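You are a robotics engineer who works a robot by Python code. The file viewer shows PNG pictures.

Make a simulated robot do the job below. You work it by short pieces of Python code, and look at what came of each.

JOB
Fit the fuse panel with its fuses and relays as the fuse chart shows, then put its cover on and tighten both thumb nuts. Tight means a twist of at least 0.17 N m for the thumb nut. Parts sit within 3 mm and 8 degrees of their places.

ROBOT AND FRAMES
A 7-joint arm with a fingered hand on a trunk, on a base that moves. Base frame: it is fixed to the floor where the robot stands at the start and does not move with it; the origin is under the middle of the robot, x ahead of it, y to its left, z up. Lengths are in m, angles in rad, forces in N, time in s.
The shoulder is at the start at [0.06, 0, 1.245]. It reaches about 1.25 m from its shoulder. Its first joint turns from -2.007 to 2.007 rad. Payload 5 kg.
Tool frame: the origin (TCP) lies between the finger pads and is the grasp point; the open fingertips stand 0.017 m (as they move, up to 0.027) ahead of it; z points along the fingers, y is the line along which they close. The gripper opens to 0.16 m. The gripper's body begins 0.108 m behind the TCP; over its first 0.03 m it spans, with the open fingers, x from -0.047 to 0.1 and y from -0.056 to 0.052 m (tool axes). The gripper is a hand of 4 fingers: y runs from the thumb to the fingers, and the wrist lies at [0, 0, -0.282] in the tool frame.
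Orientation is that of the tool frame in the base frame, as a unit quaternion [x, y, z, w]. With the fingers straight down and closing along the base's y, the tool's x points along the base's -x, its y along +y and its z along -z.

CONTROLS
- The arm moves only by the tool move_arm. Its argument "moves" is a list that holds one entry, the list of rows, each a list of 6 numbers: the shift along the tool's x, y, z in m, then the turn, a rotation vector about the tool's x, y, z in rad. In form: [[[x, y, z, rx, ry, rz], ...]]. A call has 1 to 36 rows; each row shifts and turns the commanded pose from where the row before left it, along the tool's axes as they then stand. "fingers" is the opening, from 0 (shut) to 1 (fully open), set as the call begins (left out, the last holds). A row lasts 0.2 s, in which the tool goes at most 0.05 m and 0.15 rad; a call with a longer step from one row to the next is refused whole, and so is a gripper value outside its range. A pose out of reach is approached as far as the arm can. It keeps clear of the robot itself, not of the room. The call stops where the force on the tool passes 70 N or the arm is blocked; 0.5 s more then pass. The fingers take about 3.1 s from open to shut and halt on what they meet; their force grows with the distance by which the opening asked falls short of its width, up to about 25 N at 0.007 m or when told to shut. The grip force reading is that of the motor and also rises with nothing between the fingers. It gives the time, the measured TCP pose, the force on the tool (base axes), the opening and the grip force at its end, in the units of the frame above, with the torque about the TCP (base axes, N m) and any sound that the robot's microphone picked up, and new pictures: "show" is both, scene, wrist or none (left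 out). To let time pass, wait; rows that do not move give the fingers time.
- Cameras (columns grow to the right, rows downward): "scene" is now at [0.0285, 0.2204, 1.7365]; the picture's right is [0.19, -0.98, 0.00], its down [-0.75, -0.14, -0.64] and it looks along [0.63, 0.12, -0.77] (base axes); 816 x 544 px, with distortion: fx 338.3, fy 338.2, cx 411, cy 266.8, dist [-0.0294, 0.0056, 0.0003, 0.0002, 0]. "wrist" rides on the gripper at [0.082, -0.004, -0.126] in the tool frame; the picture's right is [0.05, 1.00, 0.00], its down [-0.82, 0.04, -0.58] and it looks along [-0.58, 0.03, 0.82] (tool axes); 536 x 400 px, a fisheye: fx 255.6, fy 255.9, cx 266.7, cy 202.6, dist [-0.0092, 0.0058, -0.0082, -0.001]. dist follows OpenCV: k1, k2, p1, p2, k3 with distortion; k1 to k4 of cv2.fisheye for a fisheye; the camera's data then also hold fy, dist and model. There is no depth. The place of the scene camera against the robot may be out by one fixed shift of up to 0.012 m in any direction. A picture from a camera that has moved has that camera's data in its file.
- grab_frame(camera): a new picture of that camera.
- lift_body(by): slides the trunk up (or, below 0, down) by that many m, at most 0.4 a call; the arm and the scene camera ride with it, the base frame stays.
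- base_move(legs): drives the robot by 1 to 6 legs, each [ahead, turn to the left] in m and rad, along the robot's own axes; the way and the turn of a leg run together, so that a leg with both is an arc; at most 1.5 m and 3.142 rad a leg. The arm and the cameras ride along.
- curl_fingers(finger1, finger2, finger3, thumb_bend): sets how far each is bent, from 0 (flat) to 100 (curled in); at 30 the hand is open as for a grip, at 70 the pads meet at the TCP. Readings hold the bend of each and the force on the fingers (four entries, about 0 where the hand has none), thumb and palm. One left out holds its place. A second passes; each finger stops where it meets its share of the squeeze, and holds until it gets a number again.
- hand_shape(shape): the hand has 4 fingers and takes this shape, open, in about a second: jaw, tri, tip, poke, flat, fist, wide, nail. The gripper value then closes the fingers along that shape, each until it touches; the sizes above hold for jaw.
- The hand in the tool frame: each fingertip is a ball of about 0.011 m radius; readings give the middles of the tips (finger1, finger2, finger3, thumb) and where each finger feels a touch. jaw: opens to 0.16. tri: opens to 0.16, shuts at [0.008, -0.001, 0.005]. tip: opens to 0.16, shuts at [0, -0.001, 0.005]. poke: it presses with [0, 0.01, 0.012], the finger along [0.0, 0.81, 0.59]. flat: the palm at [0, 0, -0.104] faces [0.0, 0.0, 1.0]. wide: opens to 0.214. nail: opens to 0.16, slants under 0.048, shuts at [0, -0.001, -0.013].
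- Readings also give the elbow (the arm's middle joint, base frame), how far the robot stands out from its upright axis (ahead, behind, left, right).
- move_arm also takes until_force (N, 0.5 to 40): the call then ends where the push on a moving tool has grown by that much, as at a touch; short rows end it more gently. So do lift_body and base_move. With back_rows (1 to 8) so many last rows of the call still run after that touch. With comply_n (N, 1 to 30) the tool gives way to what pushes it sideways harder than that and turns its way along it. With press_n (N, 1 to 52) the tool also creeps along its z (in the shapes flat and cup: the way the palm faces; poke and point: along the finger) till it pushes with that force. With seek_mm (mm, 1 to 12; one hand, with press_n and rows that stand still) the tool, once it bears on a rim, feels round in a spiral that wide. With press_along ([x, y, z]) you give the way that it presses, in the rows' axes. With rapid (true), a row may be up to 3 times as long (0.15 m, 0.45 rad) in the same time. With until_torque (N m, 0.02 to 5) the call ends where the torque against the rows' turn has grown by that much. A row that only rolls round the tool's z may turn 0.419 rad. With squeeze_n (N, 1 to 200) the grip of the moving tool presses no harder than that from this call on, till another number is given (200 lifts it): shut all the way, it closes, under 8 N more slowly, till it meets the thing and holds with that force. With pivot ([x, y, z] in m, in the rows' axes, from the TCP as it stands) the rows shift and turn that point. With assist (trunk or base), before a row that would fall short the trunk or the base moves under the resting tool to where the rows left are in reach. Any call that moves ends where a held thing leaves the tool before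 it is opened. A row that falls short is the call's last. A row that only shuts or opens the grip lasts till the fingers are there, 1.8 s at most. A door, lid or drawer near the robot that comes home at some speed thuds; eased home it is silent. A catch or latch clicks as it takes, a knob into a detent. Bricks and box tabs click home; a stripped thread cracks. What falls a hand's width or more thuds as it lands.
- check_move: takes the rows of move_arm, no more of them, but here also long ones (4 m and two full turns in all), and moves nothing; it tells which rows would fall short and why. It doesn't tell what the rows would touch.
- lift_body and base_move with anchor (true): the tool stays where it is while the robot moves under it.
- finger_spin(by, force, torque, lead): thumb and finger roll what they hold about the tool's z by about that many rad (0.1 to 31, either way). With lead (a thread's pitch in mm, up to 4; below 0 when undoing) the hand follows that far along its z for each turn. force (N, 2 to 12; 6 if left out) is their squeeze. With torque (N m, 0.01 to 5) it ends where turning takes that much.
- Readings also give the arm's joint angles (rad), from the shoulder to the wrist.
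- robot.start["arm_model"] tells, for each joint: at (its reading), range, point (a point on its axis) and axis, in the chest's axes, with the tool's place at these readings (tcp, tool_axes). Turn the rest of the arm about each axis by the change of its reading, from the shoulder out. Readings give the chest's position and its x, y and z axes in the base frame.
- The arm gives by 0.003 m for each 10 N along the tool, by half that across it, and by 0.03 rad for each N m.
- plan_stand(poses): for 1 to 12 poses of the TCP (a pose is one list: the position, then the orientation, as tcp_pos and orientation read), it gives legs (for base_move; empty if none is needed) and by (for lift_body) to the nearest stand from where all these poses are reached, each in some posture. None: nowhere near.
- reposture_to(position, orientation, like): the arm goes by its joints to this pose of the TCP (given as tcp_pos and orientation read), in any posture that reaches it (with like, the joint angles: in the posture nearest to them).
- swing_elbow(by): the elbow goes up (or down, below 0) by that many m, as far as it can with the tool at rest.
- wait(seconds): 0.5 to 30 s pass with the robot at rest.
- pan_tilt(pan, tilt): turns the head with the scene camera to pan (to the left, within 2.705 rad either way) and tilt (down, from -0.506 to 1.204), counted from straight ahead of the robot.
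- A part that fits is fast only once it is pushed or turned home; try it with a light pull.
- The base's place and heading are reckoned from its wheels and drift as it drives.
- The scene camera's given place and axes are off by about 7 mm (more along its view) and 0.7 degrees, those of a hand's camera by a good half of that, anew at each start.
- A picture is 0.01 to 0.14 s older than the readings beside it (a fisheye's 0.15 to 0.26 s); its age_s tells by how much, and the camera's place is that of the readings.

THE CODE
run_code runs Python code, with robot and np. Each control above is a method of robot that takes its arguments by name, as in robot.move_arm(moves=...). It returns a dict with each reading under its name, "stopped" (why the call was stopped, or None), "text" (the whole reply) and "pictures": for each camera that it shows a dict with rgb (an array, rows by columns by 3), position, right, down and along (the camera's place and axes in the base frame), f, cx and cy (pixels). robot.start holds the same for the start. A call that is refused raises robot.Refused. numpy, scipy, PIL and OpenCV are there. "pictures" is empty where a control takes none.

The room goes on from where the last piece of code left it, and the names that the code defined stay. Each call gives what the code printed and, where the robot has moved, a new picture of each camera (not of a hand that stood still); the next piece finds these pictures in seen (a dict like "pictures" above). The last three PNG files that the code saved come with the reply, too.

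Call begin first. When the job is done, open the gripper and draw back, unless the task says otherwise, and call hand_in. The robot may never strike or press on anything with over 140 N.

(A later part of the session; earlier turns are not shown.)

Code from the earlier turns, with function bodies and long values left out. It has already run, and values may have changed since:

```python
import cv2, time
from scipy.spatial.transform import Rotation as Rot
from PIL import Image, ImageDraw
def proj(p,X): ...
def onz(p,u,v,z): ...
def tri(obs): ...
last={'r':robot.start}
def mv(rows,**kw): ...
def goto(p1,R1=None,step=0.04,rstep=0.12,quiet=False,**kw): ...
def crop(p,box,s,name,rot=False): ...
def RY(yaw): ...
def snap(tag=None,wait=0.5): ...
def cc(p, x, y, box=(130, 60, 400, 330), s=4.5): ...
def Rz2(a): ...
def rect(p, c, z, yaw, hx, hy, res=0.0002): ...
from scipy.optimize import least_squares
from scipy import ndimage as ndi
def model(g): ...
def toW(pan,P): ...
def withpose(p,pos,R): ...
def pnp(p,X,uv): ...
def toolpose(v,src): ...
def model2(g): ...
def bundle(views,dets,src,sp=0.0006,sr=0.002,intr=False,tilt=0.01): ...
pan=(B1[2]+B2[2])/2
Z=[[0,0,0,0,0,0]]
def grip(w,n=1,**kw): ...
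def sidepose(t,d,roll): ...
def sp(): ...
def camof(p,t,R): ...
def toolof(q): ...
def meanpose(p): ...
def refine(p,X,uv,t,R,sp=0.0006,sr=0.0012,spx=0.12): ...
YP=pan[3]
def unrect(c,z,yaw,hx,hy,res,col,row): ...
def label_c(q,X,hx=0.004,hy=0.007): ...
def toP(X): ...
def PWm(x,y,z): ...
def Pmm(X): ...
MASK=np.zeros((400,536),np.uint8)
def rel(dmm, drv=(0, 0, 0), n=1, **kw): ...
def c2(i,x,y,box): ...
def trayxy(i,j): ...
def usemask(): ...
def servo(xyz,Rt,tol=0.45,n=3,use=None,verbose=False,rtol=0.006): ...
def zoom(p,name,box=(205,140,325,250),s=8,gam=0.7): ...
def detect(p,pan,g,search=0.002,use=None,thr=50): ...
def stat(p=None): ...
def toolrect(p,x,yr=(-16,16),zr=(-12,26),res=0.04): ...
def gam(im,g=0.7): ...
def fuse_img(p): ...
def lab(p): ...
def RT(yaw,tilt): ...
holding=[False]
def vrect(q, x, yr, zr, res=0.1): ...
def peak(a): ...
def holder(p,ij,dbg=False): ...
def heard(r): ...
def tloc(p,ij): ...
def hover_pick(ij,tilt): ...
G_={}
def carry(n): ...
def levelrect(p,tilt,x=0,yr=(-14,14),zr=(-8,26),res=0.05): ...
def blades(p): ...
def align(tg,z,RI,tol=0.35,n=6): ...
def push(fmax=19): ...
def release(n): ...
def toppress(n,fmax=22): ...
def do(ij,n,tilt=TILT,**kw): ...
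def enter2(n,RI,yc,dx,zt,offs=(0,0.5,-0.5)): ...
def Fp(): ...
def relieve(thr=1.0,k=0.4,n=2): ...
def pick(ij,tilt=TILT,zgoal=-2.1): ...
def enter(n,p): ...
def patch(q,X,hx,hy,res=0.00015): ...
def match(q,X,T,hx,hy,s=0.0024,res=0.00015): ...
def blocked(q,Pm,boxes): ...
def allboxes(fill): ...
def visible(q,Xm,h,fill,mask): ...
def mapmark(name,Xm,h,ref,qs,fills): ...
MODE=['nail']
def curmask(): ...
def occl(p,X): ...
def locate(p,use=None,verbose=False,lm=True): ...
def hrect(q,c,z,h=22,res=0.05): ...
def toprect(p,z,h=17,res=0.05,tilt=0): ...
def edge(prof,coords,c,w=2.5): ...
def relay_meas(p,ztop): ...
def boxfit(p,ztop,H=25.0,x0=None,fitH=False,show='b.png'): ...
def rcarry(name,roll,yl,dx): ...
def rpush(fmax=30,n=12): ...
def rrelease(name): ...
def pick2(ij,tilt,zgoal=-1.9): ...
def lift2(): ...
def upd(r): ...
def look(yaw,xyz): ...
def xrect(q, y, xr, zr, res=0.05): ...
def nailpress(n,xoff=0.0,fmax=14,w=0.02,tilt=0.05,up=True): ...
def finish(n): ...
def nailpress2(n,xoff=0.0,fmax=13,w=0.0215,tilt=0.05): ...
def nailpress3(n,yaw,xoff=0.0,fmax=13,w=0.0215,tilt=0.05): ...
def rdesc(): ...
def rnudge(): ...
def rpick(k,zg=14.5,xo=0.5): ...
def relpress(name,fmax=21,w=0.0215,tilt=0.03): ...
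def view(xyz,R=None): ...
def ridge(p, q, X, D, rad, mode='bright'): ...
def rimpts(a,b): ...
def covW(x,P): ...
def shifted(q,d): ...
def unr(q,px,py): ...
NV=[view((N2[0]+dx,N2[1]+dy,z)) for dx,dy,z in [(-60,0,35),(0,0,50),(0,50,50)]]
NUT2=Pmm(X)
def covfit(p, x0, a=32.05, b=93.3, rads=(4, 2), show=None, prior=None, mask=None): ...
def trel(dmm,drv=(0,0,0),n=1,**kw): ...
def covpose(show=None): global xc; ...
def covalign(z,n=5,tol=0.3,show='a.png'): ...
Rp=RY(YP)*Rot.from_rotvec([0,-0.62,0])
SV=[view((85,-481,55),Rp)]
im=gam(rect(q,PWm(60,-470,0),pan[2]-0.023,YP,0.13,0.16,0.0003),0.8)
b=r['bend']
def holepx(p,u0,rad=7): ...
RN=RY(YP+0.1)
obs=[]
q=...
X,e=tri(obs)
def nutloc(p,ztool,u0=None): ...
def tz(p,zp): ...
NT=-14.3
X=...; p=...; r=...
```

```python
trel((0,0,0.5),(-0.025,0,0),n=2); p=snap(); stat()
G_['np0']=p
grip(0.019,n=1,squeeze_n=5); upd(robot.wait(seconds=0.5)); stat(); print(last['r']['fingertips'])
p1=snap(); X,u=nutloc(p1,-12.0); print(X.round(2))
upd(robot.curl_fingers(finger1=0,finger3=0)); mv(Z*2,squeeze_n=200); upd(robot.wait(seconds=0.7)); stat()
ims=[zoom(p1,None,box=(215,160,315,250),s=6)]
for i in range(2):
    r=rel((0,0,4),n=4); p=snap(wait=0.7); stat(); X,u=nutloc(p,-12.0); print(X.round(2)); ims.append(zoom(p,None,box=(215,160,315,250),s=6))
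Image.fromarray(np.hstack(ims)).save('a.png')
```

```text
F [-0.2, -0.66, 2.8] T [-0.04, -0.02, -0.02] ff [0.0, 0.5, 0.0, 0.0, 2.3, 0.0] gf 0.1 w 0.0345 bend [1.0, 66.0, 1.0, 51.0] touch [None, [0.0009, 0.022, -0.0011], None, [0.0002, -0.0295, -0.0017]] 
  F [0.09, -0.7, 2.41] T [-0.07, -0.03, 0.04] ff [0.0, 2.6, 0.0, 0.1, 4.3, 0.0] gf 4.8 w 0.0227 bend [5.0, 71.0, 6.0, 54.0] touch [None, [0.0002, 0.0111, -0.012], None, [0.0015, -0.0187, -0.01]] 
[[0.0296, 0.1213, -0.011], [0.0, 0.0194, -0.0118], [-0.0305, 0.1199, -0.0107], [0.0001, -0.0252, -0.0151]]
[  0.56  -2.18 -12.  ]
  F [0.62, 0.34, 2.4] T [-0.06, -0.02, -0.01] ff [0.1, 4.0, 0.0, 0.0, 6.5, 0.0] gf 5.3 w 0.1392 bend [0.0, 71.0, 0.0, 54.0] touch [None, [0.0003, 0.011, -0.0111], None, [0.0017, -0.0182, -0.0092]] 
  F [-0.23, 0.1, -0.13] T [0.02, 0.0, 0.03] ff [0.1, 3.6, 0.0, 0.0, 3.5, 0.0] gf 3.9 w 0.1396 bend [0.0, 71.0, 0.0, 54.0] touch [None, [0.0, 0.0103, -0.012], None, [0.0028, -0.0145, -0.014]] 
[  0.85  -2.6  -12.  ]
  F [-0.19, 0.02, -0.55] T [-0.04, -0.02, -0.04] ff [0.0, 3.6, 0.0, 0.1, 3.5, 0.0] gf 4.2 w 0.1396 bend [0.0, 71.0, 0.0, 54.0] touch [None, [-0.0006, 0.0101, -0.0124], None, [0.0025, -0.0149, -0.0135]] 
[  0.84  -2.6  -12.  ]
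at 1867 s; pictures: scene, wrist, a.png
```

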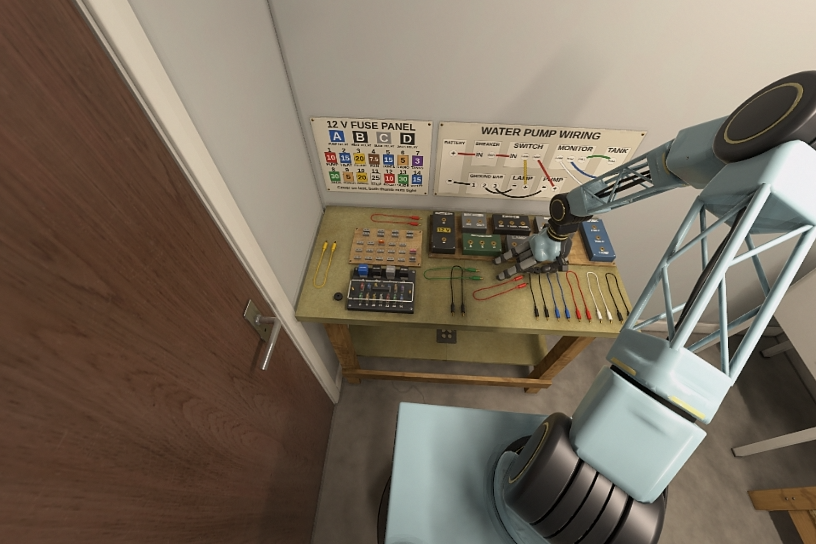

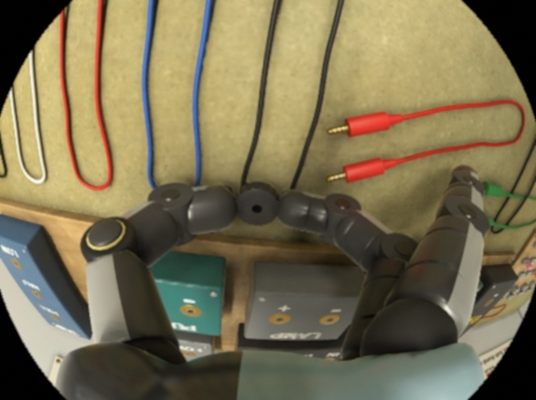

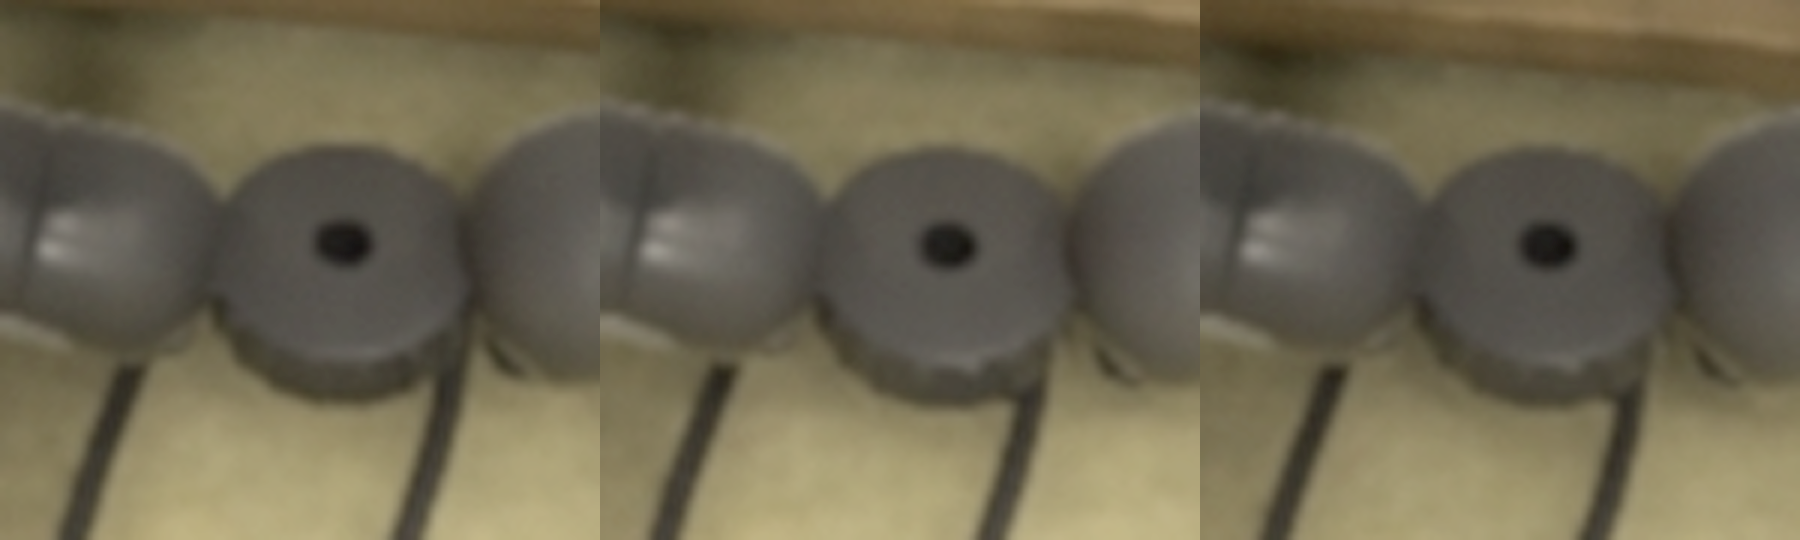

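```python
ims=[]
for i in range(3):
    r=rel((0,0,10),n=4); p=snap(wait=0.5); stat(); X,u=nutloc(p,-13.0); print(X.round(2)); ims.append(zoom(p,None,box=(215,130,315,250),s=6))
Image.fromarray(np.hstack(ims)).save('a.png'); holding[0]=True
```

```text
F [-0.1, 0.0, 0.09] T [-0.04, -0.03, 0.03] ff [0.1, 3.6, 0.0, 0.0, 3.6, 0.0] gf 3.1 w 0.1396 bend [0.0, 71.0, 0.0, 54.0] touch [None, [0.0004, 0.0093, -0.0124], None, [0.002, -0.0148, -0.0142]] 
[  1.6  -2.6 -13. ]
  F [0.0, -0.17, 0.03] T [0.0, -0.01, 0.03] ff [0.1, 3.7, 0.0, 0.0, 3.5, 0.0] gf 3.0 w 0.1396 bend [0.0, 71.0, 0.0, 54.0] touch [None, [-0.0002, 0.0098, -0.0124], None, [0.001, -0.0159, -0.0137]] 
[  1.6   -2.56 -13.  ]
  F [-0.38, -0.13, -0.57] T [-0.01, 0.02, 0.02] ff [0.0, 3.5, 0.0, 0.1, 3.6, 0.0] gf 3.8 w 0.1396 bend [0.0, 71.0, 0.0, 54.0] touch [None, [0.0001, 0.0092, -0.012], None, [0.0016, -0.0147, -0.0134]] 
[  1.59  -2.59 -13.  ]
at 1872 s; pictures: scene, wrist, a.png
```

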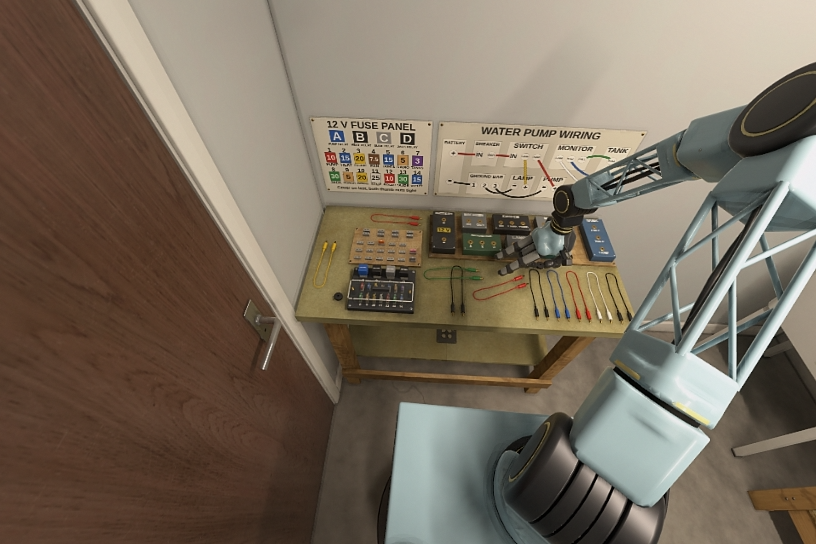

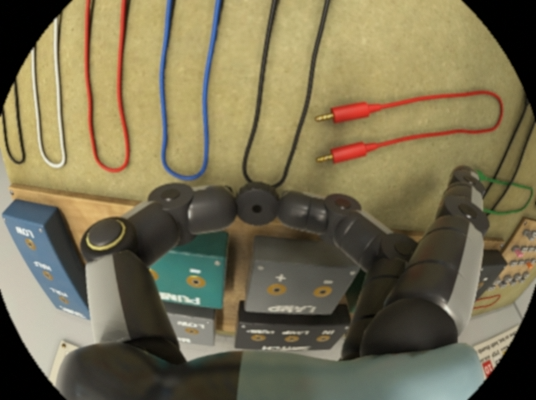

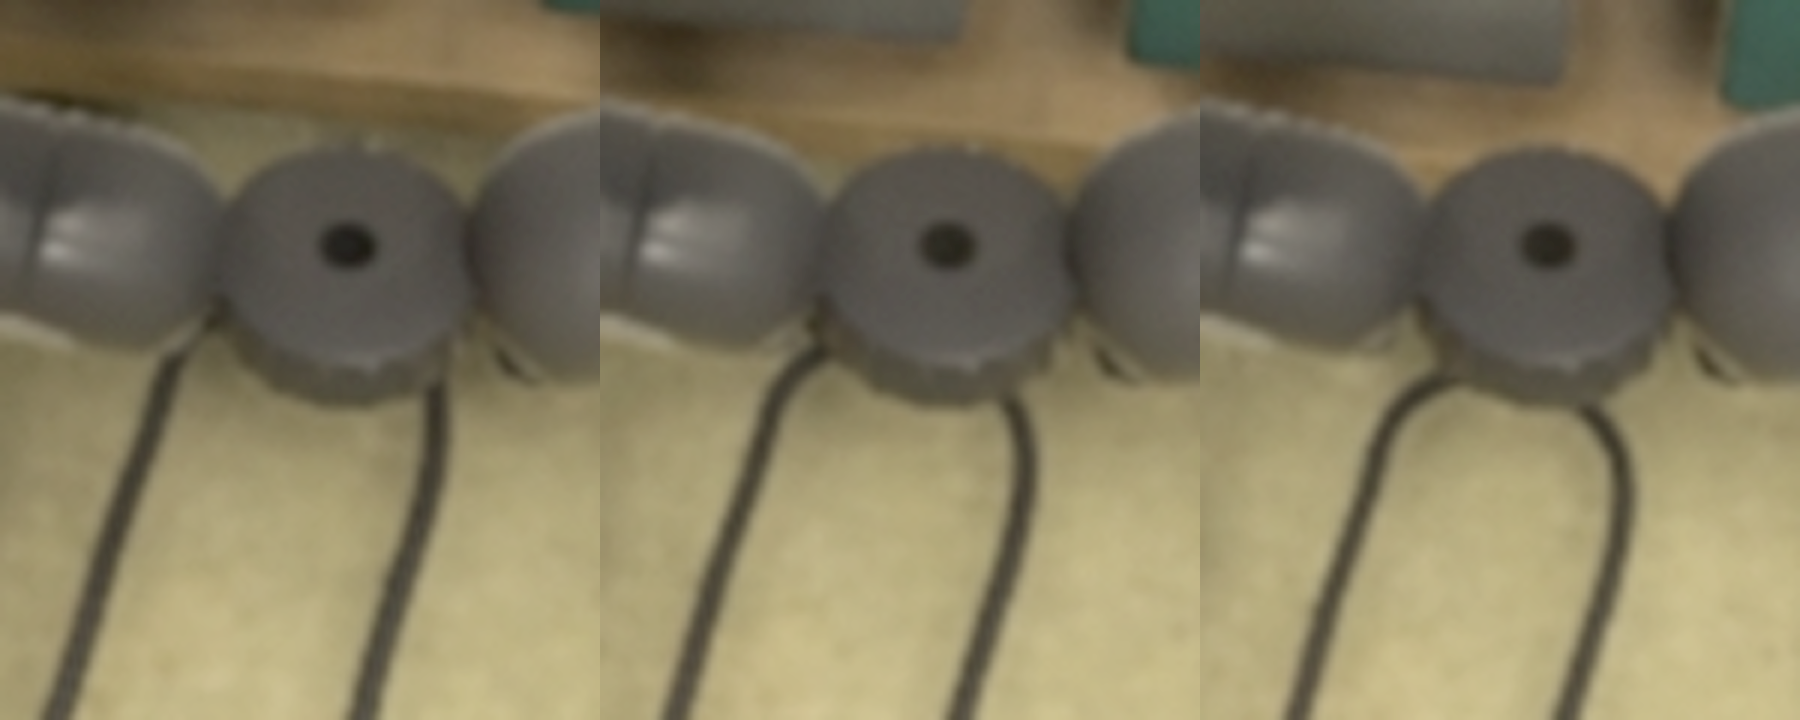

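```python
def nutfit(p,x0,Rr=12.1,Hh=8.0,zprior=None,free=False,show=None,q=None):
    # x: top centre (mm), roll, pitch ; in the tool frame
    q=camof(p,np.zeros(3),Rot.identity()) if q is None else q
    af=np.radians(np.linspace(130,230,21)); an=np.radians(np.linspace(-58,58,21))
    def pts(x,Rr,Hh):
        P=np.vstack([np.c_[Rr*np.cos(af),Rr*np.sin(af),0*af],np.c_[Rr*np.cos(an),Rr*np.sin(an),0*an+Hh],np.c_[Rr*np.cos(an),Rr*np.sin(an),0*an][4:-4]])
        D=np.vstack([np.c_[-np.sin(af),np.cos(af),0*af],np.c_[-np.sin(an),np.cos(an),0*an],np.c_[-np.sin(an),np.cos(an),0*an][4:-4]])
        R_=Rot.from_rotvec([x[3],x[4],0]); return (R_.apply(P)+x[:3])/1000,R_.apply(D)
    x=np.r_[x0,Rr,Hh].astype(float); zp=x0[2] if zprior is None else zprior
    uh,_=holepx(p,proj(q,x[None,:3]/1000)[0]); wt=np.r_[np.ones(42),np.zeros(13)]
    for rad in (2.5,1.5):
        X,D=pts(x,*x[5:]); o,n,s_=ridge(p,q,X,D,rad,mode='edge'); s_=s_*wt
        f=lambda x:np.r_[((proj(q,pts(x,*x[5:])[0])-o)*n).sum(1)*s_/0.25,(proj(q,x[None,:3]/1000)[0]-uh)/0.12,(x[2]-zp)/0.3,(x[5]-Rr)/(1 if free else .01),(x[6]-Hh)/(2 if free else .01),(x[4]-x0[4])/(0.003 if free else 0.1)]
        s=least_squares(f,x,loss='soft_l1',x_scale=[1,1,1,.05,.05,1,1]);x=s.x
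    sd=np.sqrt(np.diag(np.linalg.inv(s.jac.T@s.jac))); print('nut',x.round(3),'sd',sd.round(3)[:5])
    im=cv2.resize(gam(p['rgb'][170:240,225:295],0.6),None,fx=9,fy=9,interpolation=cv2.INTER_CUBIC)
    for u,o_ in list(zip(proj(q,pts(x,*x[5:])[0]),o))[:42]:
        cv2.circle(im,(int((u[0]-225+.5)*9),int((u[1]-170+.5)*9)),3,(255,0,0),-1);cv2.circle(im,(int((o_[0]-225+.5)*9),int((o_[1]-170+.5)*9)),2,(0,255,255),-1)
    return x,im[::-1,::-1]
allobs=list(obs)
for q in NV+SV:
    u,_=holepx(q,proj(q,PWm(*NUT2)[None])[0]); allobs.append((q,u[0],u[1]))
X,e=tri(allobs); print(Pmm(X).round(2),e)
p0=G_['np0']; t,R=meanpose(p0); print('level in tool',R.inv().apply([0,0,-1]).round(3),Pmm(t).round(1))
x0,im0=nutfit(p0,[1,-0.8,-13.4,0.025,0],free=True)
p=snap(); x1,im1=nutfit(p,[1.8,-2.6,-13.2,0,0],Rr=x0[5],Hh=x0[6])
Image.fromarray(np.hstack([im0,im1])).save('a.png'); NR=x0[5:]
```

```text
[  91.13 -481.79  -12.92] [0.0011, 0.0002, 0.0002, 0.0008, 0.0005, 0.0004, 0.0006, 0.0009, 0.0005]
level in tool [ 0.002 -0.024  1.   ] [  92.5 -480.7  -25.8]
nut [  1.581  -0.547 -13.401   0.021   0.001  12.152   8.573] sd [0.255 0.063 0.3   0.013 0.003]
nut [  2.017  -2.578 -13.502  -0.011   0.019  12.154   8.574] sd [0.207 0.063 0.335 0.013 0.013]
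at 1872 s; pictures: scene, wrist, a.png
```

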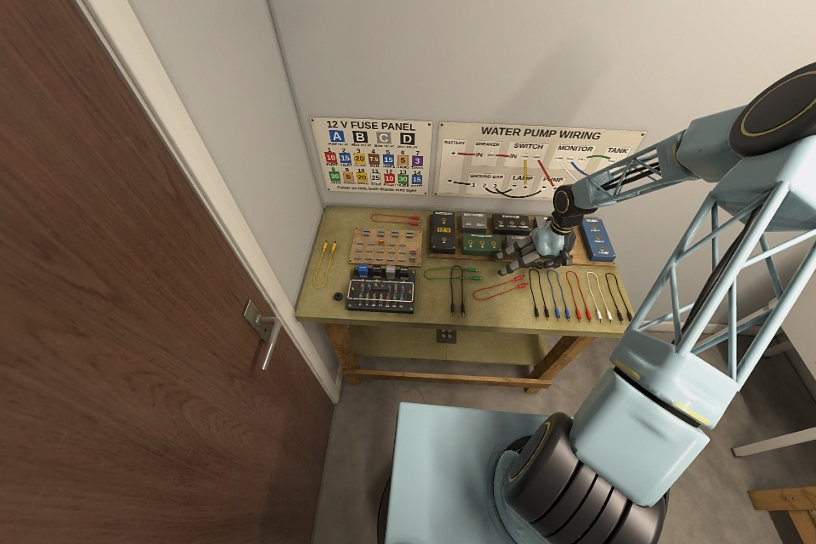

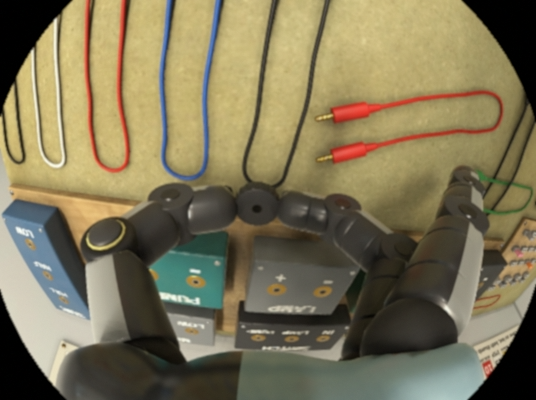

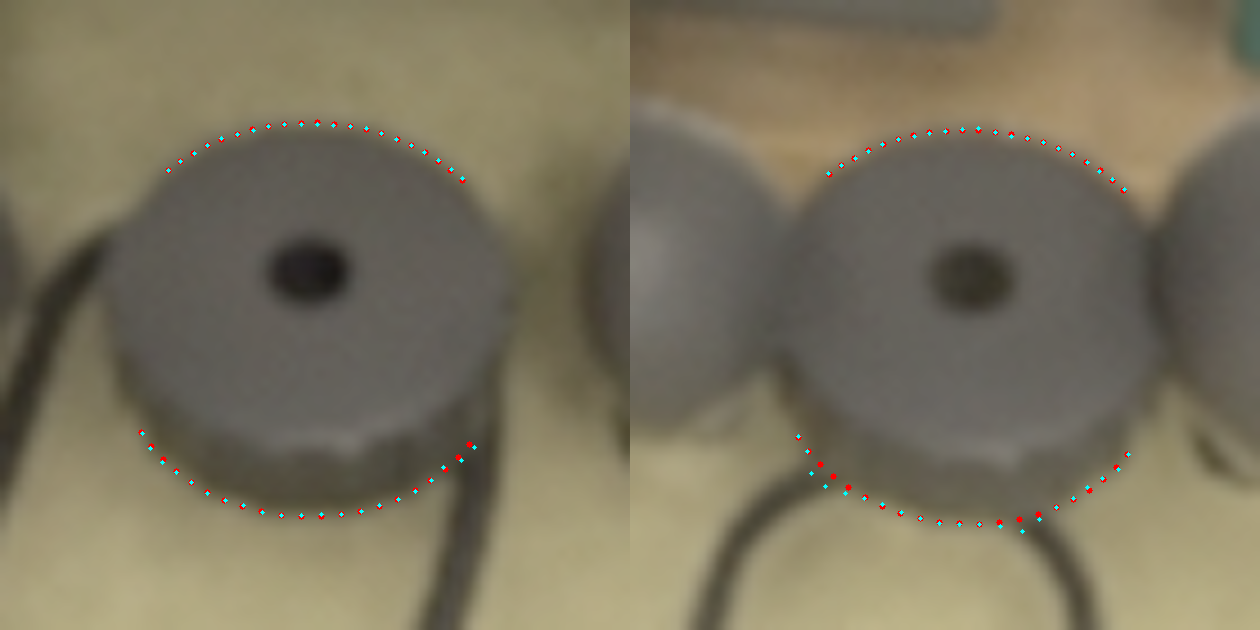

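```python
RS=RY(YP+np.radians(80)); STUD={'R':np.array([-30,-84.]),'L':np.array([-30,84.])}
rel((0,0,50),n=4)
goto(PWm(-30,-200,75),RY(YP+0.6),step=0.025,rstep=0.1,quiet=True)
r=goto(PWm(-30,-84,62),RS,step=0.015,rstep=0.1); print(r['joint angles'])
p=snap(); t,R=locate(p,verbose=True); xn,im=nutfit(p,[1.9,-2.6,-13.3,0,0],Rr=NR[0],Hh=NR[1]); stat()
q=camof(p,t,R); im2=zoom(p,None,box=(215,120,315,250),s=5)
u=proj(q,PWm(-30,-84,27)[None])[0]; cv2.drawMarker(im2,(int((315-u[0]-.5)*5),int((250-u[1]-.5)*5)),(255,0,0),cv2.MARKER_CROSS,10,1)
Image.fromarray(np.hstack([np.pad(im,((0,20),(0,0),(0,0))),im2])).save('a.png')
```

```text
t 1878.6 pos [0.6229, 0.4151, 0.9371] q [0.73, -0.684, 0.0, 0.0] F [0.5, -0.3, -0.6] T [0.01, 0.03, -0.04] w 0.1396 ff [0.0, 3.6, 0.0, 0.0, 3.5, 0.0] stop None
[0.164, 0.798, 0.78, 2.122, -0.993, 0.646, -1.677]
slots 0 marks 4 corr [ 0.  -0.1 -0.6 -0.6  0.3 -0. ] px 0.156 tcp(panel) [-31.21 -83.6   60.88]
nut [  2.421  -2.463 -13.852  -0.007  -0.029  12.154   8.574] sd [0.43  0.067 0.751 0.027 0.033]
  F [0.15, -0.11, -0.44] T [0.02, -0.02, -0.03] ff [0.0, 3.6, 0.0, 0.1, 3.5, 0.0] gf 3.9 w 0.1396 bend [0.0, 71.0, 0.0, 54.0] touch [None, [0.0, 0.0098, -0.0116], None, [0.0018, -0.0153, -0.0134]]
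at 1879 s; pictures: scene, wrist, a.png
```

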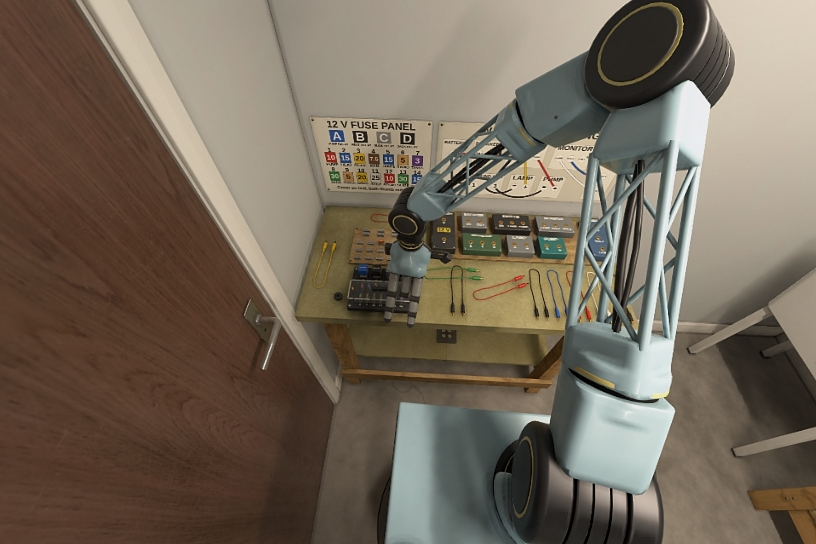

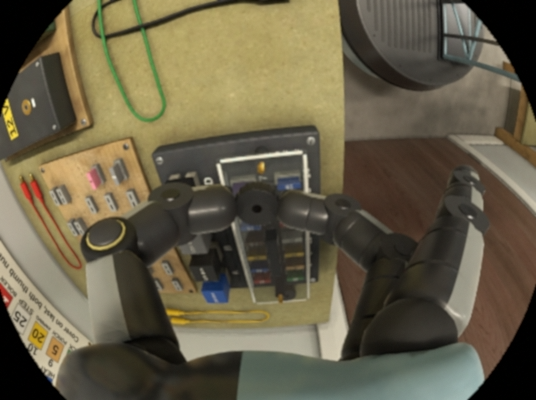

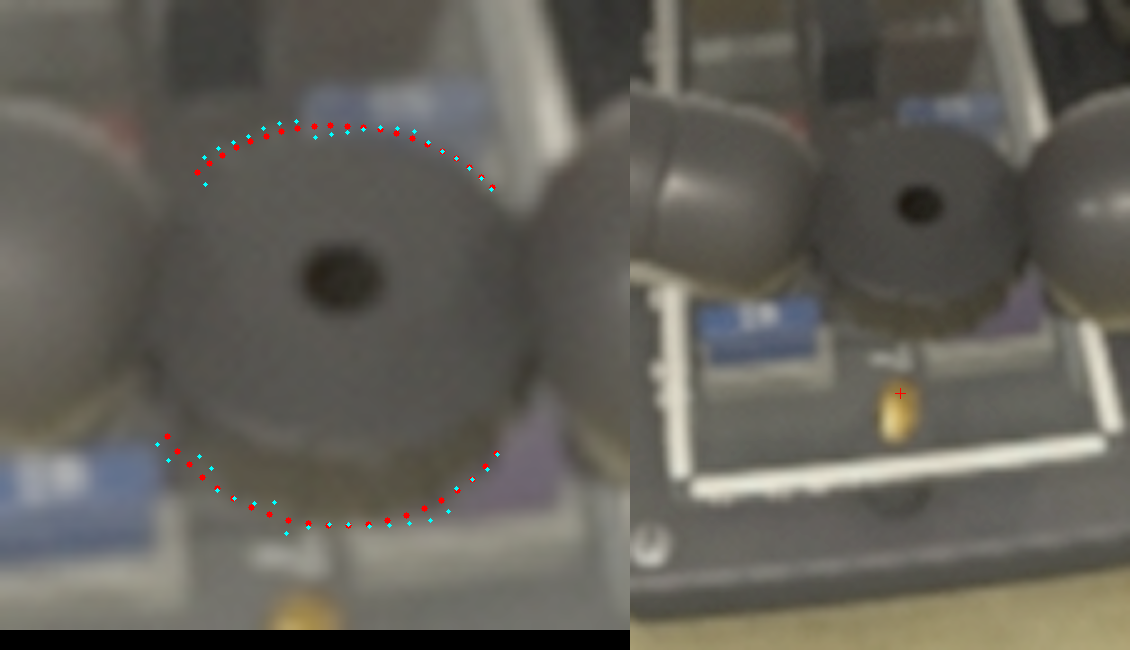

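```python
COVP=np.array([-30.55,0.24,19.16,0.001,0.003,0.0])
Pr,Dr=rimpts(32.05,93.3); RIMX=covW(COVP,Pr); RIMD=(covW(COVP,Pr+Dr)-RIMX)*1000
NM=MASK.copy().astype(np.uint8); cv2.circle(NM,(258,206),30,1,-1); cv2.rectangle(NM,(200,178),(320,234),1,-1); NM=NM.astype(bool)
def locate2(p,verbose=False,show=None):
    t,R=meanpose(p); x=np.zeros(6)
    for rad in (4,2):
        q=camof(p,t+x[:3],Rot.from_rotvec(x[3:])*R); o,n,s_=ridge(p,q,RIMX,RIMD,rad)
        ui=np.clip(np.round(o).astype(int),0,[535,399]); s_=s_*(~NM[ui[:,1],ui[:,0]])*(ui[:,1]>4)*(ui[:,1]<345)
        f=lambda x:np.r_[((proj(camof(p,t+x[:3],Rot.from_rotvec(x[3:])*R),RIMX)-o)*n).sum(1)*s_/0.2,x[:3]/0.0006,x[3:]/0.0012]
        s=least_squares(f,x,loss='soft_l1',x_scale=0.001);x=s.x
    t2,R2=t+x[:3],Rot.from_rotvec(x[3:])*R; p['loc']=(t2,R2); p['nslot']=int((s_>0.5).sum())
    if verbose: print('rim pts',p['nslot'],'corr',(x*1000).round(1),'rms',np.sqrt(np.mean(s.fun[:-6][s_>0.5]**2)).round(2),'tcp',Pmm(t2).round(2))
    return t2,R2
def nalign(side,z,off,R0,n=6,tol=0.3):
    for k in range(n+1):
        p=snap(); t,R=locate2(p); N=Pmm(t+R.apply(np.array(off)/1000)); e=np.r_[STUD[side],z]-N; er=(R0*R.inv()).as_rotvec()
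        print('  nut bottom',N.round(2),'rim',p['nslot'],'er',er.round(3),Fp().round(1))
        if (np.abs(e[:2]).max()<tol and abs(e[2])<0.9 and np.abs(er).max()<0.012) or k==n: break
        if abs(e[2])<0.6: e[2]=0
        rel(e*(1 if k<2 else 0.75),er if np.abs(er).max()>0.007 else (0,0,0),n=4 if abs(e[2])>3 else 1)
    return p,N
locate2(p,True)
OFF=[2.0,-2.45,-1.3]
p,N=nalign('R',48,OFF,RS,n=2,tol=0.6); t,R=p['loc']; q=camof(p,t,R); im2=zoom(p,None,box=(215,130,315,250),s=6)
for z in (20.8,27.5):
    u=proj(q,PWm(-30,-84,z)[None])[0]; cv2.drawMarker(im2,(int((315-u[0]-.5)*6),int((250-u[1]-.5)*6)),(255,0,0),cv2.MARKER_CROSS,10,1)
p,N=nalign('R',31,OFF,RS); print(nutloc(p,-13.3)[0].round(2))
Image.fromarray(np.hstack([im2,zoom(p,None,box=(215,130,315,250),s=6)])).save('a.png')
```

```text
rim pts 35 corr [ 0.4 -1.5  0.1  0.   0.2  0.5] rms 0.91 tcp [-31.15 -85.07  61.6 ]
  nut bottom [-29.07 -87.46  62.81] rim 37 er [-0.    -0.001  0.002] [ 0.  -0.2  0.1]
  nut bottom [-30.69 -84.19  47.89] rim 33 er [-0.    -0.001  0.001] [-0.2  0.1 -0.3]
  nut bottom [-30.68 -84.2   47.93] rim 36 er [-0.    -0.001  0.001] [-0.3  0.2 -0.2]
  nut bottom [-30.66 -84.2   47.9 ] rim 30 er [-0.    -0.001  0.001] [-0.5  0.1  0.3]
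  nut bottom [-29.97 -83.46  30.36] rim 40 er [-0.001 -0.001  0.002] [-0.1  0.3  0.1]
  nut bottom [-29.75 -84.5   31.38] rim 42 er [-0.    -0.001  0.002] [-0.1 -0.5  0.1]
  nut bottom [-29.73 -83.32  31.19] rim 40 er [ 0.    -0.     0.002] [-0.1  0.6  0. ]
  nut bottom [-29.78 -83.33  31.18] rim 42 er [-0.    -0.     0.002] [-0.2 -0.  -0.1]
  nut bottom [-30.68 -84.21  31.84] rim 41 er [-0.001 -0.     0.002] [-0.3 -0.1  0.1]
  nut bottom [-30.62 -84.12  30.84] rim 40 er [-0.    -0.     0.003] [-0.5  0.  -0.1]
[  1.78  -2.47 -13.3 ]
at 1889 s; pictures: scene, wrist, a.png
```

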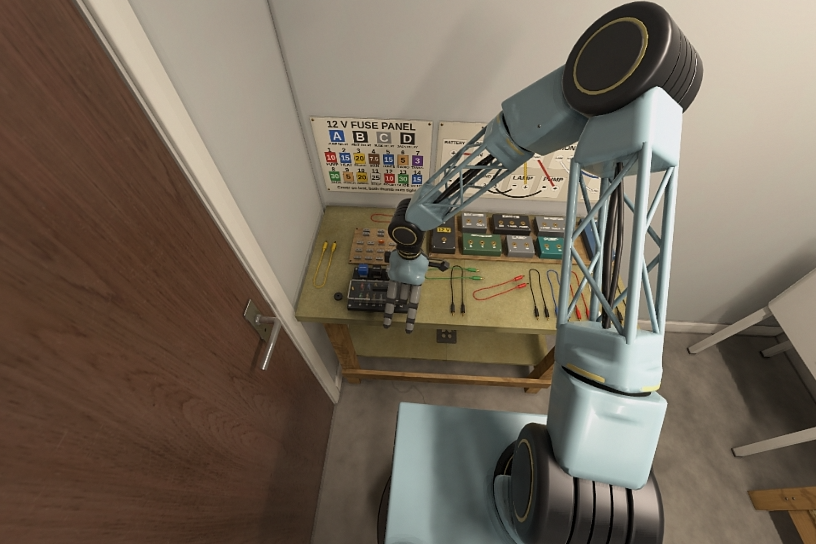

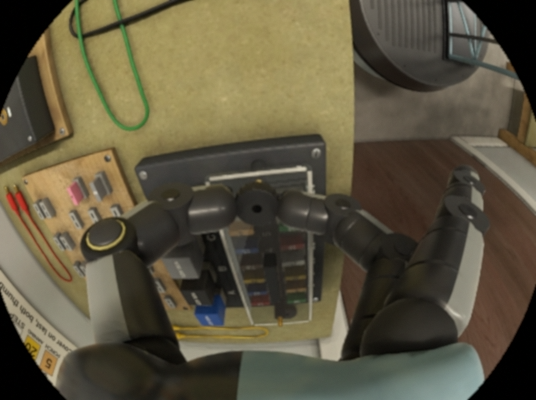

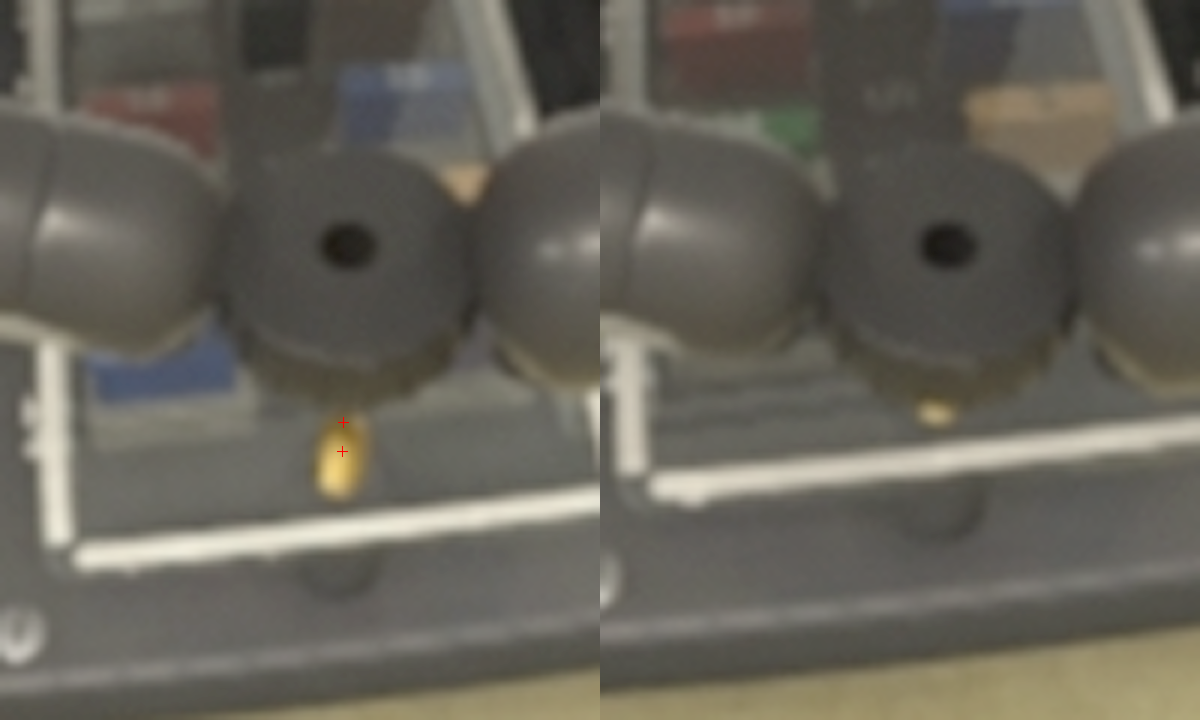

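```python
rel((0,0,35),n=4)
RV=[]
for d,xyz in [(80,(-10,-40,70)),(90,(-10,50,70)),(90,(-10,120,70)),(0,(30,-40,75)),(0,(30,20,75)),(-80,(-10,-60,70)),(-80,(-10,-130,70))]:
    goto(PWm(*xyz),RY(YP+np.radians(d)),step=0.025,rstep=0.11,quiet=True); p=snap(); t,R=locate(p,verbose=True); RV.append((p,t,R))
goto(PWm(-30,-84,75),RY(YP),step=0.025,rstep=0.11,quiet=True); goto(PWm(-30,-84,70),RS,step=0.025,rstep=0.11,quiet=True)
x=np.r_[COVP,32.05,93.3]
for rad in (4,2):
    P,D=rimpts(*x[6:8]); O=[]
    for p,t,R in RV:
        q=camof(p,t,R); X=covW(x,P); o,n,s_=ridge(p,q,X,(covW(x,P+D)-X)*1000,rad); ui=np.clip(np.round(o).astype(int),0,[535,399]); s_=s_*(~NM[ui[:,1],ui[:,0]])*(ui[:,1]>4)*(ui[:,1]<345); O.append((q,o,n,s_))
    def f(x):
        X=covW(x,rimpts(*x[6:8])[0]); return np.concatenate([((proj(q,X)-o)*n).sum(1)*s_/0.2 for q,o,n,s_ in O])
    s=least_squares(f,x,loss='soft_l1',x_scale=[1,1,1,.01,.01,.01,1,1]);x=s.x
print(x.round(3),[np.sqrt(np.mean(r_[w[3]>0.5]**2)).round(2) for r_,w in zip(s.fun.reshape(len(RV),-1),O)]); COVF=x
rows=[]
for sy in (84,-84):
    ims=[]
    for q,*_ in O:
        u=proj(q,PWm(-30,sy,24)[None])[0]; b=(int(np.clip(u[0],15,520))-14,int(np.clip(u[1],15,384))-14); im=cv2.resize(gam(q['rgb'][b[1]:b[1]+28,b[0]:b[0]+28],0.7),None,fx=9,fy=9,interpolation=cv2.INTER_CUBIC)
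        for z,r_ in ((17.5,2.5),(28,1.5)):
            for a in np.arange(0,6.28,0.5):
                u=proj(q,PWm(-30+r_*np.cos(a),sy+r_*np.sin(a),z)[None])[0]; cv2.circle(im,(int((u[0]-b[0]+.5)*9),int((u[1]-b[1]+.5)*9)),1,(255,0,0) if z>20 else (0,255,0),-1)
        ims.append(im)
    rows.append(np.hstack(ims))
Image.fromarray(np.vstack(rows)).save('a.png'); print(nutloc(snap(),-13.3)[0].round(2))
```

```text
slots 0 marks 11 corr [ 0.   0.8  0.1 -0.7  1.   0.6] px 0.15 tcp(panel) [-10.37 -39.8   69.9 ]
slots 0 marks 17 corr [ 0.3  0.4  0.5 -1.9  1.7 -0.1] px 0.164 tcp(panel) [-9.67 49.66 68.57]
slots 0 marks 9 corr [-0.2 -0.3 -0.3 -0.2  1.   1.3] px 0.19 tcp(panel) [-12.7  121.36  69.76]
slots 0 marks 16 corr [ 0.5  0.  -1.1 -0.9  1.5 -0.9] px 0.091 tcp(panel) [ 31.56 -41.63  76.61]
slots 0 marks 20 corr [-0.4  0.1 -0.7 -0.1  3.5  0.4] px 0.172 tcp(panel) [29.02 19.15 73.08]
slots 0 marks 17 corr [ 0.9 -0.4 -0.3 -0.8  2.9  0.3] px 0.165 tcp(panel) [-10.96 -58.31  69.73]
slots 0 marks 7 corr [ 0.  -0.7 -0.3 -0.6  1.6 -0.7] px 0.172 tcp(panel) [ -11.23 -129.34   68.62]
[-30.506   0.632  19.494   0.001   0.005  -0.001  31.976  92.802] [np.float64(1.09), np.float64(0.45), np.float64(0.92), np.float64(0.43), np.float64(0.46), np.float64(0.81), np.float64(1.0)]
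[  2.01  -2.61 -13.3 ]
at 1912 s; pictures: scene, wrist, a.png
```

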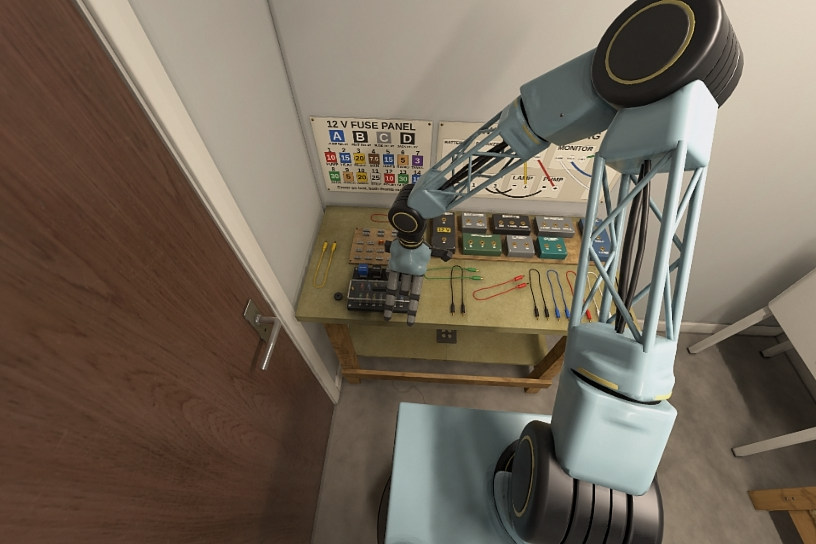

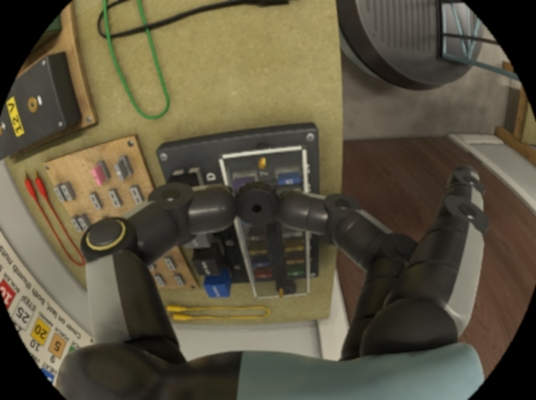

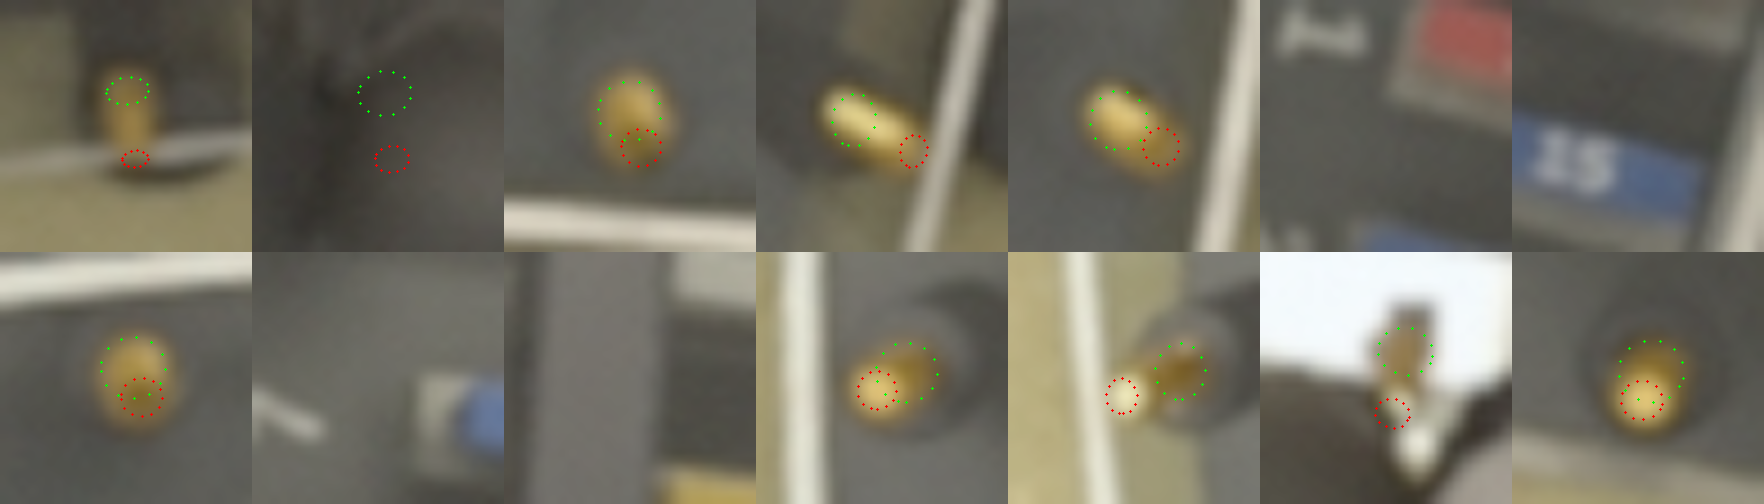

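```python
Pr,Dr=rimpts(*COVF[6:8]); RIMX=covW(COVF,Pr); RIMD=(covW(COVF,Pr+Dr)-RIMX)*1000
p,N=nalign('R',52,OFF,RS,n=1,tol=0.6); t,R=p['loc']; q=camof(p,t,R); im2=zoom(p,None,box=(215,130,315,250),s=6)
for z,r_ in ((17.5,2.5),(28,1.5)):
    for a in np.arange(0,6.28,0.5):
        u=proj(q,PWm(-30+r_*np.cos(a),-84+r_*np.sin(a),z)[None])[0]; cv2.circle(im2,(int((315-u[0]-.5)*6),int((250-u[1]-.5)*6)),1,(255,0,0) if z>20 else (0,255,0),-1)
p,N=nalign('R',31,OFF,RS,n=7,tol=0.35)
def nstep(d,f=1.5):
    r=rel((0,0,-d),n=3,until_force=f); p=snap(); t,R=locate2(p); X,u=nutloc(p,-13.3)
    N=Pmm(t+R.apply(np.array(OFF)/1000)); print('  N',N.round(2),'inhand',X.round(2)[:2],Fp().round(1),last['r']['finger forces'][1],last['r']['finger forces'][4],'stop' if r['stopped'] else ''); return p,N,r
for k in range(7):
    p,N,r=nstep(1.2)
    if Fp()[2]>0.7 or r['stopped']: break
Image.fromarray(np.hstack([im2,zoom(p,None,box=(215,130,315,250),s=6)])).save('a.png')
```

```text
nut bottom [-28.63 -86.44  71.01] rim 34 er [-0.001  0.003  0.005] [-0.  -0.4  0. ]
  nut bottom [-30.56 -83.51  52.16] rim 35 er [0.    0.003 0.005] [0.1 0.2 0. ]
  nut bottom [-30.55 -83.55  52.25] rim 33 er [0.    0.002 0.005] [-0.2 -0.3 -0.2]
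  nut bottom [-30.65 -84.01  31.34] rim 39 er [0.    0.002 0.008] [0.1 0.5 0.3]
  nut bottom [-30.25 -83.69  30.87] rim 39 er [0.    0.001 0.001] [-0.5  0.1 -0. ]
  N [-30.02 -83.58  29.83] inhand [ 2.01 -2.63] [-0.   0.6 -0.3] 3.5 3.3 
  N [-29.7  -84.54  28.57] inhand [ 2.   -2.64] [ 0.4  0.3 -0.2] 3.5 3.3 
  N [-29.72 -84.38  27.6 ] inhand [ 1.75 -2.66] [-0.1  0.   1.2] 3.9 3.3
at 1921 s; pictures: scene, wrist, a.png
```

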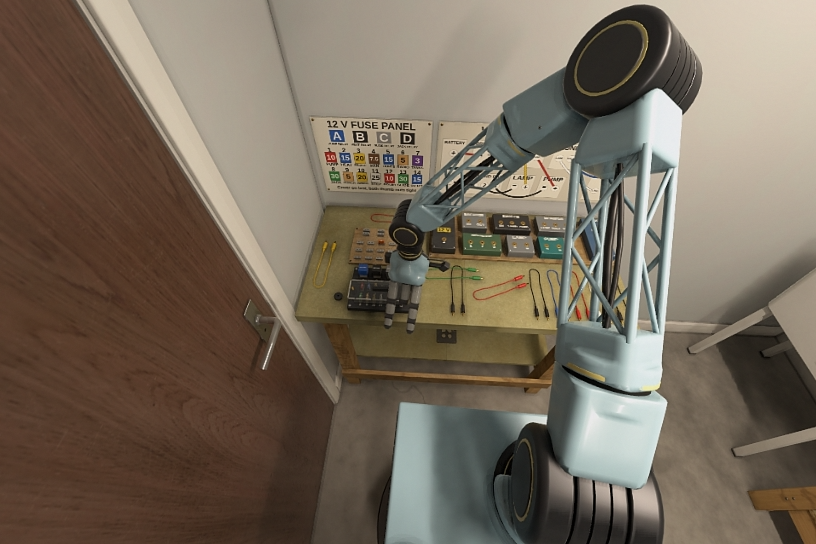

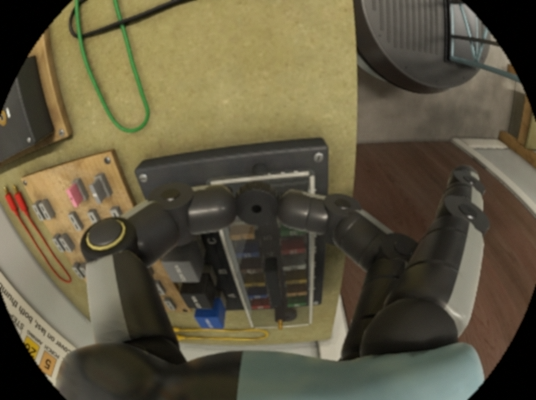

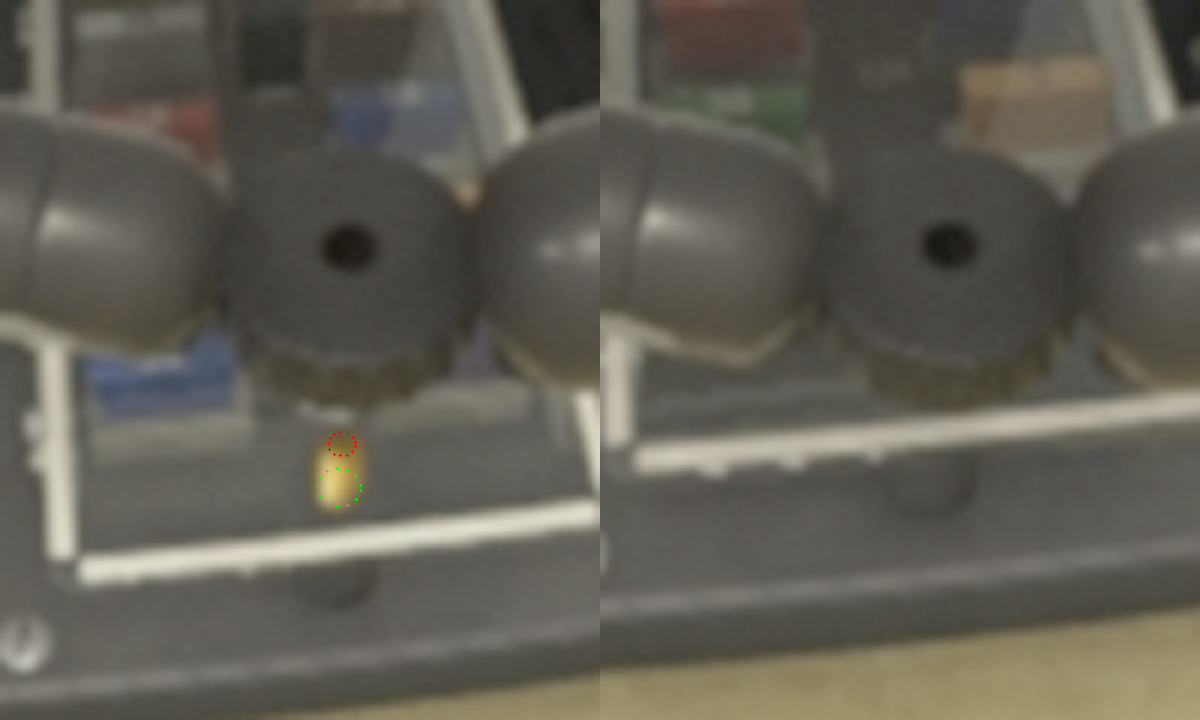

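```python
def nstate(tag=''):
    p=snap(); t,R=locate2(p); X,u=nutloc(p,-13.3); N=Pmm(t+R.apply(np.array(OFF)/1000)); r=last['r']
    print('  ',tag,'N',N.round(2),'inhand',X.round(2)[:2],Fp().round(1),r['wrist_torque'],r['finger forces'][1],r['finger forces'][4]); return p,N
rel((0,0,-0.5),n=2); nstate('press')
for d in (1.2,-2.4,1.2):
    rel((d,0,0),n=2); p,N=nstate(f'x{d}')
zoom(p,'a.png',box=(215,150,315,250),s=7)
```

```text
press N [-29.77 -84.41  27.57] inhand [ 1.76 -2.63] [-0.9  0.3  0.6] [-0.02, -0.02, -0.01] 3.9 3.4
   x1.2 N [-28.88 -83.96  27.23] inhand [ 1.47 -2.51] [-2.5  0.3  2.2] [0.0, 0.0, 0.01] 5.4 2.8
   x-2.4 N [-30.57 -85.04  27.26] inhand [ 1.89 -2.72] [ 0.   0.3 -0.2] [-0.01, 0.02, -0.07] 3.6 3.5
   x1.2 N [-30.55 -84.92  27.24] inhand [ 1.92 -2.72] [-0.2 -0.2  0.2] [-0.01, -0.01, -0.04] 3.5 3.6
at 1925 s; pictures: scene, wrist, a.png
```

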